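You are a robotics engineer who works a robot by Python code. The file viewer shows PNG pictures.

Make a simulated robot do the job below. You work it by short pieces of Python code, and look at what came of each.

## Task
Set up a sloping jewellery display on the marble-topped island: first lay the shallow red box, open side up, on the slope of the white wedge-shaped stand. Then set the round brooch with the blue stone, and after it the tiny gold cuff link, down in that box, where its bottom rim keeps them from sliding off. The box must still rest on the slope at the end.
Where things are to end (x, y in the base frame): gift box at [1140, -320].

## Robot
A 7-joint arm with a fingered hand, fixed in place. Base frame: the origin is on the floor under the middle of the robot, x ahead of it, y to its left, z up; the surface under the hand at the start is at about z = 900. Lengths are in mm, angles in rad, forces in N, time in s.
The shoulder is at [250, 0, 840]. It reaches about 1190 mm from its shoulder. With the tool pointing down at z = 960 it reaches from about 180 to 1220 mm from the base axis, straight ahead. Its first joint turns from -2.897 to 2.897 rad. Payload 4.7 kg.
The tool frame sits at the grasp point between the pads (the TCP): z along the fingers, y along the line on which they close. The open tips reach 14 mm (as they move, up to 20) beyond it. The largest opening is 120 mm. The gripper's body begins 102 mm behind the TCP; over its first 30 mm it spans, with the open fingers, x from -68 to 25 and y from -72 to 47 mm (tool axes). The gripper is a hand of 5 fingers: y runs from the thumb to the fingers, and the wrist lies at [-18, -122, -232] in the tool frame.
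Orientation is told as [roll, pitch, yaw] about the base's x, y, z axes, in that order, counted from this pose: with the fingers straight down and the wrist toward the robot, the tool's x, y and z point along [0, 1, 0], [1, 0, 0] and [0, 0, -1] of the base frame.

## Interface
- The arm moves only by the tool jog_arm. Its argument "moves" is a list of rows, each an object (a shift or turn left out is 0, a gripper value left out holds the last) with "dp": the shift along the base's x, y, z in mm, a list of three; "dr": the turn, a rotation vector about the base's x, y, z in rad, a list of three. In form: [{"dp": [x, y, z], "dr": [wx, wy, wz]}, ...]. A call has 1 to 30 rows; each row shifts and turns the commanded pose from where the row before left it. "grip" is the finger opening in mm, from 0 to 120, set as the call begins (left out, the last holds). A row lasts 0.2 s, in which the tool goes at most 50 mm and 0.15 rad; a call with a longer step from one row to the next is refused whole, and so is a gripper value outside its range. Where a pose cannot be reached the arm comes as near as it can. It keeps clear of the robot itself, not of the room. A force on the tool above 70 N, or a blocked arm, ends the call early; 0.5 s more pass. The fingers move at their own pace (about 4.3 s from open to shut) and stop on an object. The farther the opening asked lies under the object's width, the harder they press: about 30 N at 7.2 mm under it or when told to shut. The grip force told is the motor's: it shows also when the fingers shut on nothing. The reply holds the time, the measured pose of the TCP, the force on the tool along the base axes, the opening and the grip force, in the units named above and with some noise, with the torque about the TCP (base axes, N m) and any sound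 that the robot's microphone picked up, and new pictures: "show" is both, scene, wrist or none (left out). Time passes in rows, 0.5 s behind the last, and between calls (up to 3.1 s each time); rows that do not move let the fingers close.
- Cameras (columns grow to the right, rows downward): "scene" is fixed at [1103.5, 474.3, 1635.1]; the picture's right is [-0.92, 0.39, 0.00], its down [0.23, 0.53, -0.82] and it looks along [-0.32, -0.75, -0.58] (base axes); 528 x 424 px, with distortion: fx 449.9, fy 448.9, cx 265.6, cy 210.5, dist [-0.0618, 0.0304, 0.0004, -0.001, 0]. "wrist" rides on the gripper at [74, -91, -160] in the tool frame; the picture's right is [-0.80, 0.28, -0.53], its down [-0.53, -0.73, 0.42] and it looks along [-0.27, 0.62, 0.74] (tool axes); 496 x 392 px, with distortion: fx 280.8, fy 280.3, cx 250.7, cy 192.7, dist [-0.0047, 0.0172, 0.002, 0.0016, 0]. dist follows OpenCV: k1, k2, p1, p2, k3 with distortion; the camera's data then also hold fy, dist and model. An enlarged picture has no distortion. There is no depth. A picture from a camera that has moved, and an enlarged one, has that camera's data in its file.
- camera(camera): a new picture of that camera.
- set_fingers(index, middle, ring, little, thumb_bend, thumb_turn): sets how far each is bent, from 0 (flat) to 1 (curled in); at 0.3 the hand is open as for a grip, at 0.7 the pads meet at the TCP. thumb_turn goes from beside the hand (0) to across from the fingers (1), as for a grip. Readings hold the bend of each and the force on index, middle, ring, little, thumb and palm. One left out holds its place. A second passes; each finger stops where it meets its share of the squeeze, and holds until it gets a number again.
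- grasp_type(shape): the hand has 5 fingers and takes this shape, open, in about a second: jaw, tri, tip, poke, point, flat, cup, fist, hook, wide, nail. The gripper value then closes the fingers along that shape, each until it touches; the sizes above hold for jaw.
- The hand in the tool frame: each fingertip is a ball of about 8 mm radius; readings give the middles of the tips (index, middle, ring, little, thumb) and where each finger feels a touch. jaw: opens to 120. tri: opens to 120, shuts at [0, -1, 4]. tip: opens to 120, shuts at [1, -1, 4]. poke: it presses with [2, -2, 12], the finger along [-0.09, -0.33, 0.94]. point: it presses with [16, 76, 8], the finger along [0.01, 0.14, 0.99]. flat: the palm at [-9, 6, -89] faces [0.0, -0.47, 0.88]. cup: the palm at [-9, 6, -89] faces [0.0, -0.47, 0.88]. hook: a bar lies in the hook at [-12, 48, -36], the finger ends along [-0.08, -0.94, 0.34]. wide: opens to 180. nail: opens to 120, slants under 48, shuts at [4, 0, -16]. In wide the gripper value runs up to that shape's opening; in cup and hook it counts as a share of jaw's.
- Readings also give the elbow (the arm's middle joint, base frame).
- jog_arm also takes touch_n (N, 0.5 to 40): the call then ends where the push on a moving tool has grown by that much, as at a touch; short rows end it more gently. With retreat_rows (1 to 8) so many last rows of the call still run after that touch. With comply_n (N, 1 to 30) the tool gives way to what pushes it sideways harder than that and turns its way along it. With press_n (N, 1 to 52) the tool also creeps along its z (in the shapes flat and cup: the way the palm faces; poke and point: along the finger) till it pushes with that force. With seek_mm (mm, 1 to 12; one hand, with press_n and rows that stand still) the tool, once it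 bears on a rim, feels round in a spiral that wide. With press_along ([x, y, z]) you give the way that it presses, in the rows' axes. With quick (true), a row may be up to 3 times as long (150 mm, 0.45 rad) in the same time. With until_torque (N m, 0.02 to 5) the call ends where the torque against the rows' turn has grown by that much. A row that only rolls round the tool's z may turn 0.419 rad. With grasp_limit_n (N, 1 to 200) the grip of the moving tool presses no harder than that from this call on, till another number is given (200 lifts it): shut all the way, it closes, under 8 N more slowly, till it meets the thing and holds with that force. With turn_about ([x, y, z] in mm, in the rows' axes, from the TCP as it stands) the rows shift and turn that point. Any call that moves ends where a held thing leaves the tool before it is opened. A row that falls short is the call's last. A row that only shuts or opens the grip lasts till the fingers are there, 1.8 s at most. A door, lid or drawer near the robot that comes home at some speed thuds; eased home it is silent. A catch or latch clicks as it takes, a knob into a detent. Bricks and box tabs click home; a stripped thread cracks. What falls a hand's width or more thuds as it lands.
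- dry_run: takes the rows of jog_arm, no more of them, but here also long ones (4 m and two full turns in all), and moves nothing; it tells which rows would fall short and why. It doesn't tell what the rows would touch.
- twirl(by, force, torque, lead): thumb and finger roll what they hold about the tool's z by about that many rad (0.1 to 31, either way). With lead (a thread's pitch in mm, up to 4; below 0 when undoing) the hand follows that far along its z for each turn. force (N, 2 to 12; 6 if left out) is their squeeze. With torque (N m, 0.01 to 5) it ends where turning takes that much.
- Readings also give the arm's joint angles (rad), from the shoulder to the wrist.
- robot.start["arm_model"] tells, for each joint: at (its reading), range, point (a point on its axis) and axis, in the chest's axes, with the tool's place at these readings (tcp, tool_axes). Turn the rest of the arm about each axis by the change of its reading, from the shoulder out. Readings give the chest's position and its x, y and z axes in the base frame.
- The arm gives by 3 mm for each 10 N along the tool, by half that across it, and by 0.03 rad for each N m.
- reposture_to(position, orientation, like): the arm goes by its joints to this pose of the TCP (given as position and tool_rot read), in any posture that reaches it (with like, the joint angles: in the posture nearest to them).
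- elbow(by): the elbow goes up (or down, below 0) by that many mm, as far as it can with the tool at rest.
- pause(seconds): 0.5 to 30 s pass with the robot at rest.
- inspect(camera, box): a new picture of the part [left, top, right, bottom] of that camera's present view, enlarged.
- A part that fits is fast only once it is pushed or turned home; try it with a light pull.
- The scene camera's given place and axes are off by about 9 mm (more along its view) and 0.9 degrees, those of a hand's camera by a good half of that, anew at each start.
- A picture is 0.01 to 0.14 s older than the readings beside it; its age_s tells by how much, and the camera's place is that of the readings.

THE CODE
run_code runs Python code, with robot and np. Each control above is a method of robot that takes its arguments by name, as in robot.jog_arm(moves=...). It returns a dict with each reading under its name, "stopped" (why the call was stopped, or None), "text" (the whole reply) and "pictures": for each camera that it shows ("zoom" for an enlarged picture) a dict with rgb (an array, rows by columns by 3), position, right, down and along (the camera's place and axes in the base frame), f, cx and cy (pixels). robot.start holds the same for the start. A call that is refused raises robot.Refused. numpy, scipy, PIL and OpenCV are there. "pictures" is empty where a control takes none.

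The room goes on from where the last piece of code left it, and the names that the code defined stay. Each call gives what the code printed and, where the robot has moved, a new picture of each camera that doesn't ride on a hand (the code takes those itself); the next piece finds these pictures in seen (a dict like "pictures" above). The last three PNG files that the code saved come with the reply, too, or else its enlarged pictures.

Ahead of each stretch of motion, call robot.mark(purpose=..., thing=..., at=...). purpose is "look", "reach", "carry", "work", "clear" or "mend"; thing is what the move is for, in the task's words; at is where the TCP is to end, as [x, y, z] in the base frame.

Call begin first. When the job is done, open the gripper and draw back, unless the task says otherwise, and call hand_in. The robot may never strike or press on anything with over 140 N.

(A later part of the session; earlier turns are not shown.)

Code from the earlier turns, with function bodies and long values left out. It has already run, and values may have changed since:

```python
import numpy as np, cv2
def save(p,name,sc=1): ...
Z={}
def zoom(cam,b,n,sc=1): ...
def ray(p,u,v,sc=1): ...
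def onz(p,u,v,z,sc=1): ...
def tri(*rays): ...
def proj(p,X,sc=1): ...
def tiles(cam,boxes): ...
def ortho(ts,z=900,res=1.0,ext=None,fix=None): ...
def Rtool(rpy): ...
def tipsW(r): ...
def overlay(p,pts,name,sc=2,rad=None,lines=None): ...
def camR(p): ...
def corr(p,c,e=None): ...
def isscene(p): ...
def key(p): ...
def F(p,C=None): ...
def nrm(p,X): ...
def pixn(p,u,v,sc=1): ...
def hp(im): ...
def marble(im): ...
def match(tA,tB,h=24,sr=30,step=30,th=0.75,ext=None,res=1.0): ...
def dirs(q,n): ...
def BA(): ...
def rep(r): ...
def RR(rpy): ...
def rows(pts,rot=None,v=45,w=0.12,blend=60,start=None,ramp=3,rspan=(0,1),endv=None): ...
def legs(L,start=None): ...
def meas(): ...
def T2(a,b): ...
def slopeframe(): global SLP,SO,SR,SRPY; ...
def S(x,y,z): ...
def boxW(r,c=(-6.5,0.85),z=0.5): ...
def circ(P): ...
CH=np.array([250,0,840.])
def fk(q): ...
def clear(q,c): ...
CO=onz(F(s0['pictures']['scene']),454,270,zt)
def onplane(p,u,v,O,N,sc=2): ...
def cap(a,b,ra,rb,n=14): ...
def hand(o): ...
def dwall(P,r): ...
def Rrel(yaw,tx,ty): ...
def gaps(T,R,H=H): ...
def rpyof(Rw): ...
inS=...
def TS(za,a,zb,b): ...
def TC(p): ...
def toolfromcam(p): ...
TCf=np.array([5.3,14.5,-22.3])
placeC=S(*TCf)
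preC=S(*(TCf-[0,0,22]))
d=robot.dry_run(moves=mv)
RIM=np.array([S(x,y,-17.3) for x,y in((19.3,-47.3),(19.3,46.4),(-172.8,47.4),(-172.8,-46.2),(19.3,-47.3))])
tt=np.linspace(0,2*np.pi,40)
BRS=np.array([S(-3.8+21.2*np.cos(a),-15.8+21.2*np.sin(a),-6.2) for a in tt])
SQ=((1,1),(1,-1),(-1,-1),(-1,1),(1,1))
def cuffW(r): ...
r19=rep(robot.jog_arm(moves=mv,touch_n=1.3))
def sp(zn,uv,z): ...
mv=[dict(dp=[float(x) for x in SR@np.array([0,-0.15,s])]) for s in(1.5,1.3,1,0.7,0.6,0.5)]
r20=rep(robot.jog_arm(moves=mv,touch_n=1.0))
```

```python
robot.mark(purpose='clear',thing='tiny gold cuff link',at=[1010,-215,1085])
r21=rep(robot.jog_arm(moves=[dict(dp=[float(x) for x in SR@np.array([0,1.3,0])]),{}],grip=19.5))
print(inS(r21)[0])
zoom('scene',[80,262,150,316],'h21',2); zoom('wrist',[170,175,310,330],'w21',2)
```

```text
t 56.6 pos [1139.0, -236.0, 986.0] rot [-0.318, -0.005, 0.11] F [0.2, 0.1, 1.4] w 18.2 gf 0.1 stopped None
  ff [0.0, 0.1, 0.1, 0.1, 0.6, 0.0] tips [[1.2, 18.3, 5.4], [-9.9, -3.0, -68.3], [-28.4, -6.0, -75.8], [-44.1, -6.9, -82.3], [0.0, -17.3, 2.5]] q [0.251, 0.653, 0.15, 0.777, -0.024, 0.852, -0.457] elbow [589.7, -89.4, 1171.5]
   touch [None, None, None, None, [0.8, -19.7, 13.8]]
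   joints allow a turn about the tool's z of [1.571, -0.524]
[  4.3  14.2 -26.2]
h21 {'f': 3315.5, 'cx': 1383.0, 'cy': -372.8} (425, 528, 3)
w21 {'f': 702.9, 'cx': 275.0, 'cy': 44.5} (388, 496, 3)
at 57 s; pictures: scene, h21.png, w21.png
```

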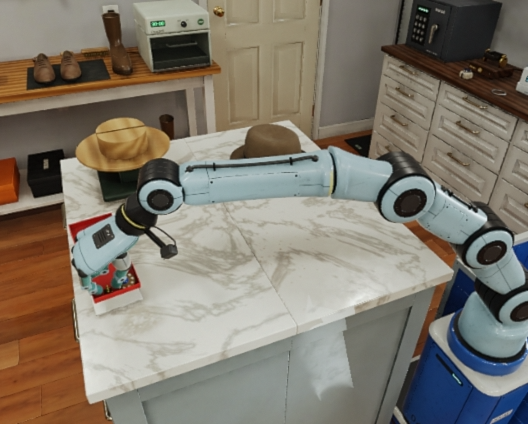

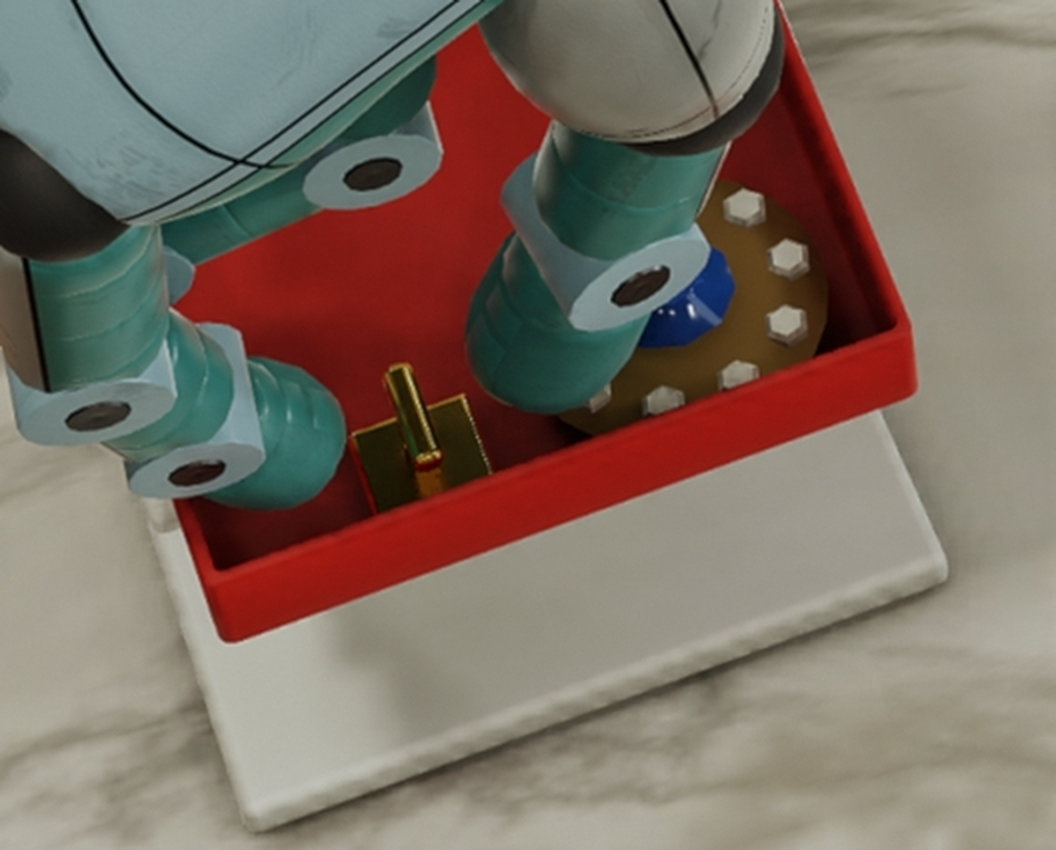

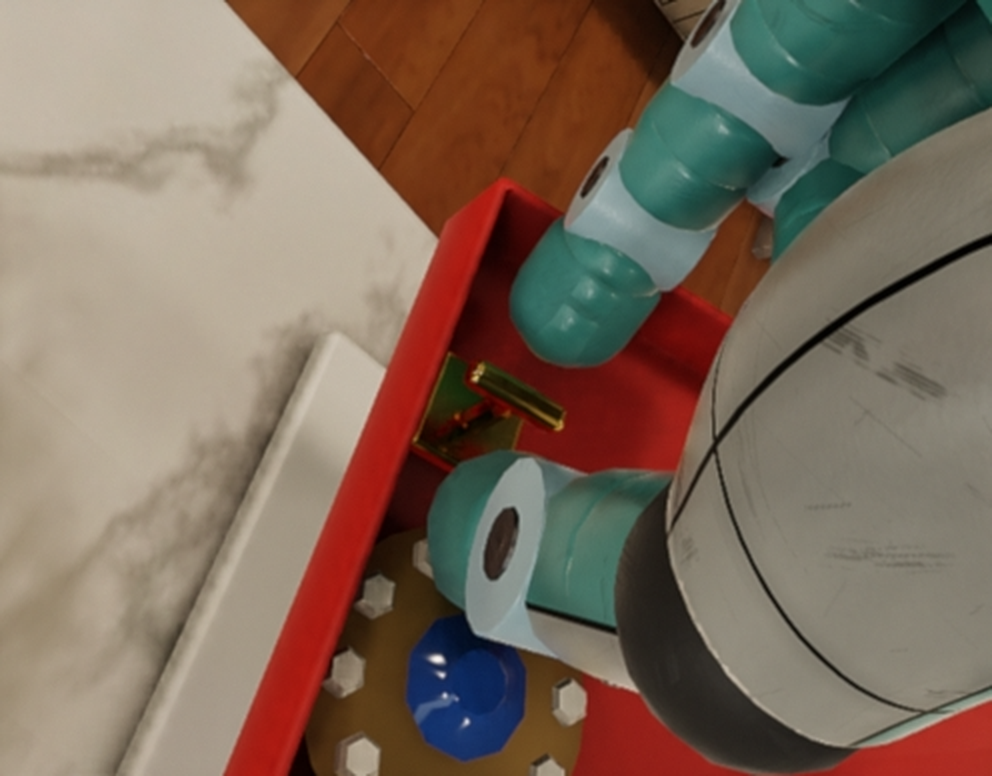

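```python
robot.mark(purpose='clear',thing='tiny gold cuff link',at=[930,-215,1100])
r=rep(robot.jog_arm(moves=[dict(dp=[float(x) for x in -SR[:,2]*s]) for s in(5,10,12)]))
r22=rep(robot.jog_arm(moves=rows([[1110,-218,1045],[930,-215,1100]],[-0.1,0,0.05],v=22,blend=30,ramp=3),grip=120))
print(r22['text'])
zoom('scene',[50,200,170,320],'fin',2); zoom('scene',[80,262,150,316],'fin2',2)
u=proj(F(robot.camera(camera='wrist')['pictures']['wrist']),S(-75,0,20))[0]; print(u)
zoom('wrist',[max(0,int(u[0]-110)),max(0,int(u[1]-85)),min(495,int(u[0]+110)),int(u[1]+85)],'finw',2)
```

```text
t 58.5 pos [1139.4, -229.1, 1011.4] rot [-0.318, -0.006, 0.112] F [0.8, -0.1, -0.2] w 20.4 gf 0.0 stopped None
  ff [0.0, 0.0, 0.0, 0.1, 0.0, 0.1] tips [[-0.5, 18.3, 5.1], [-10.3, -5.2, -57.1], [-29.6, -6.9, -67.8], [-42.3, -9.5, -73.8], [-0.1, -19.1, 2.5]] q [0.241, 0.67, 0.115, 0.731, -0.033, 0.911, -0.447] elbow [593.9, -81.2, 1175.2]
   joints allow a turn about the tool's z of [1.571, -0.349]
t 61.8 pos [932.3, -213.3, 1099.7] rot [-0.104, -0.001, 0.048] F [-0.4, -0.1, 0.2] w 114.5 gf 0.0 stopped None
  ff [0.1, 0.1, 0.0, 0.1, 0.1, 0.0] tips [[0.0, 67.3, 2.9], [-9.9, -4.9, -56.2], [-30.4, -8.2, -65.9], [-42.3, -9.5, -73.8], [-0.1, -69.7, 2.0]] q [0.363, 0.154, 0.222, 1.197, 0.202, 0.946, -0.51] elbow [403.4, -58.7, 1291.6]
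   joints allow a turn about the tool's z of [2.269, -1.396]
time_s: 61.8
position: [932.3, -213.3, 1099.7]
tool_rot: [-0.104, -0.001, 0.048]
ft_force: [-0.4, -0.1, 0.2]
ft_torque: [-0.01, 0.03, -0.01]
grip_width: 114.5
gripper_force: 0.0
shape: tip
bend: [0.31, 0.93, 0.95, 0.96, 0.31, 0.97]
finger forces: [0.1, 0.1, 0.0, 0.1, 0.1, 0.0]
fingertips: [[0.0, 67.3, 2.9], [-9.9, -4.9, -56.2], [-30.4, -8.2, -65.9], [-42.3, -9.5, -73.8], [-0.1, -69.7, 2.0]]
joint angles: [0.363, 0.154, 0.222, 1.197, 0.202, 0.946, -0.51]
elbow: [403.4, -58.7, 1291.6]
joints allow a turn about the tool's z of: [2.269, -1.396]
chest position: [251.1, -0.4, 839.3]
chest axes: [[1.0, 0.0, -0.0001], [0.0, 1.0, 0.0], [0.0001, 0.0, 1.0]]
fin {'f': 1567.3, 'cx': 811.6, 'cy': 37.0} (425, 528, 3)
fin2 {'f': 3315.5, 'cx': 1383.0, 'cy': -372.8} (425, 528, 3)
[293.4 204.5]
finw {'f': 633.6, 'cx': 153.1, 'cy': 168.8} (388, 496, 3)
at 62 s; pictures: scene, fin.png, fin2.png, finw.png
```

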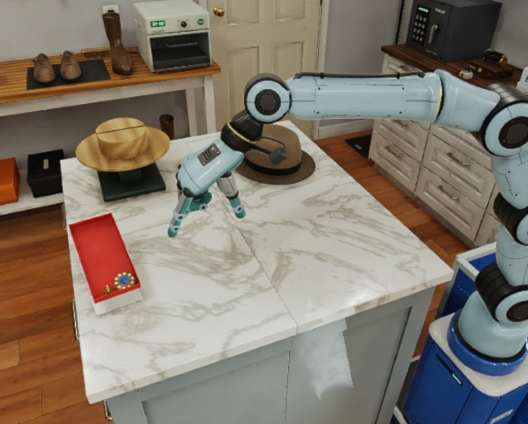

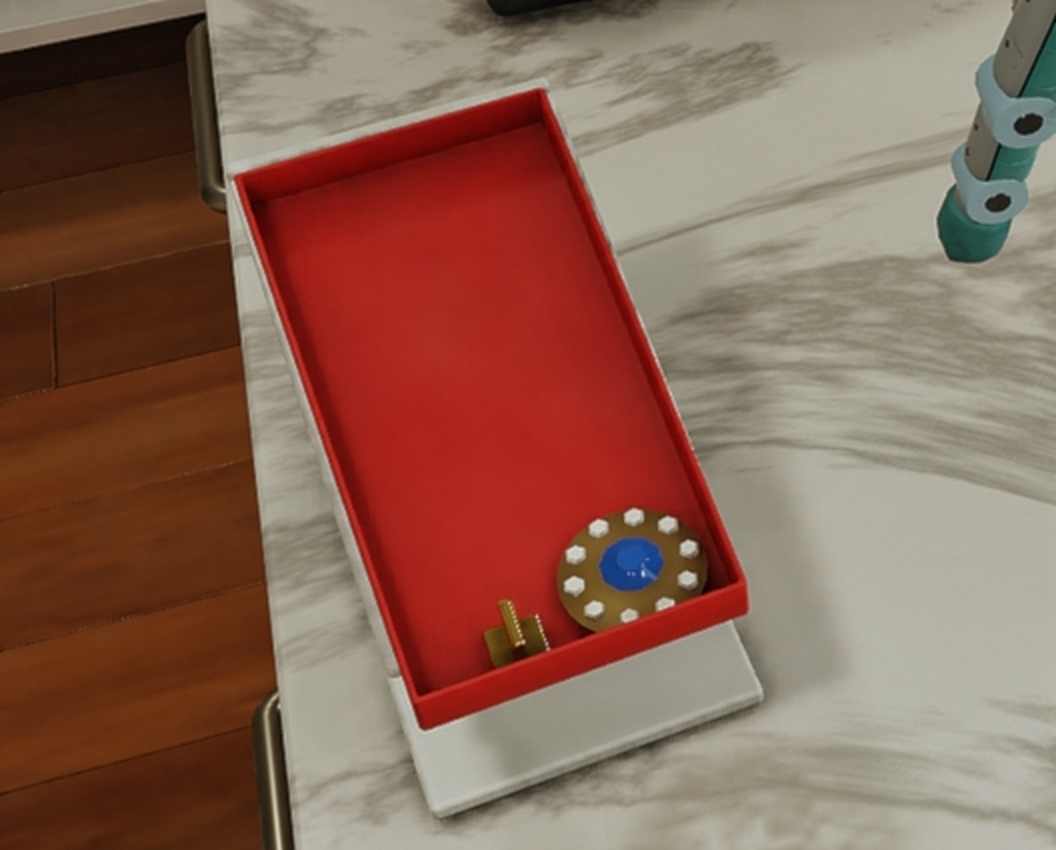

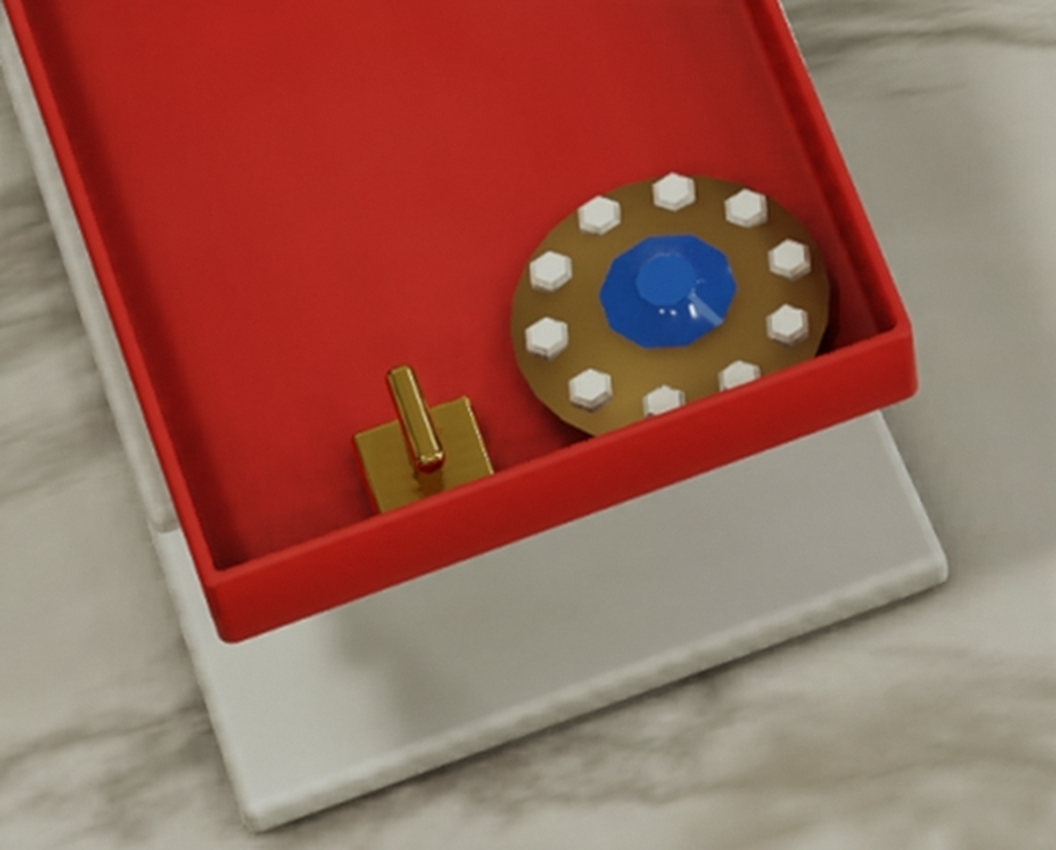

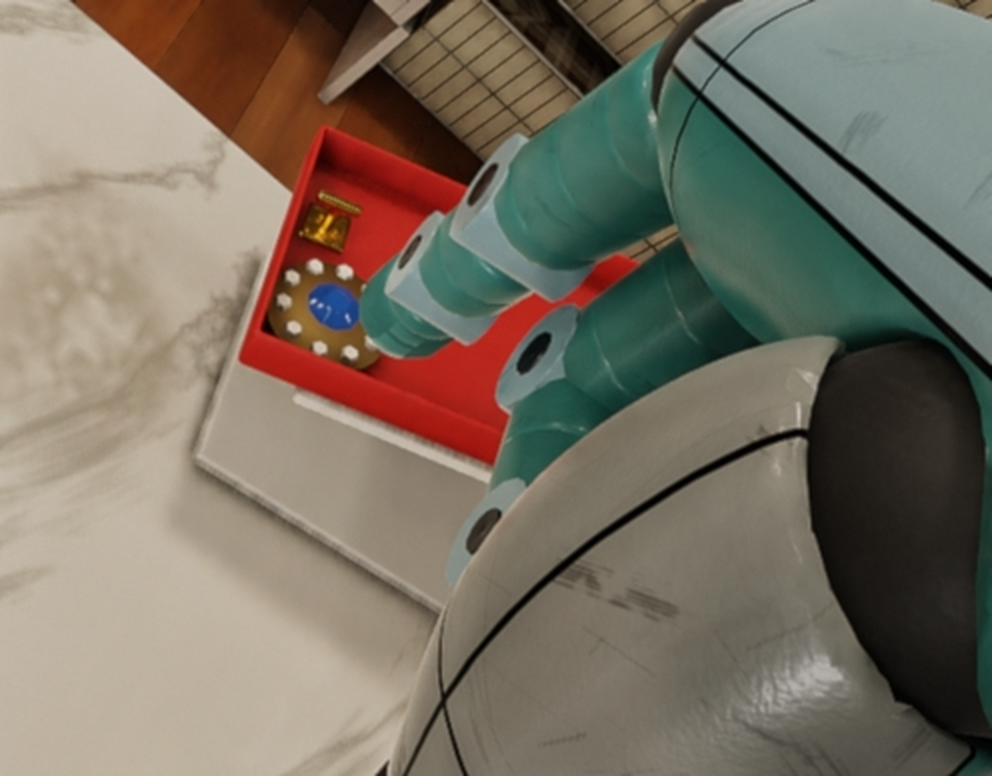

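```python
c=np.array([sp('fin',uv,-17.3) for uv in((747,581),(412,700),(235,177),(544,87))]); print(c)
m=c.mean(0); print('box centre',S(m[0],m[1],-8.6))
```

```text
[[  19.2  -48.5  -17.3]
 [  19.9   45.9  -17.3]
 [-171.5   47.8  -17.3]
 [-173.2  -46.3  -17.3]]
box centre [1133.4 -319.2  994.7]
at 62 s; pictures: none, as the robot has not moved
```

Request:
hand_in()

```text
Handed in.
```

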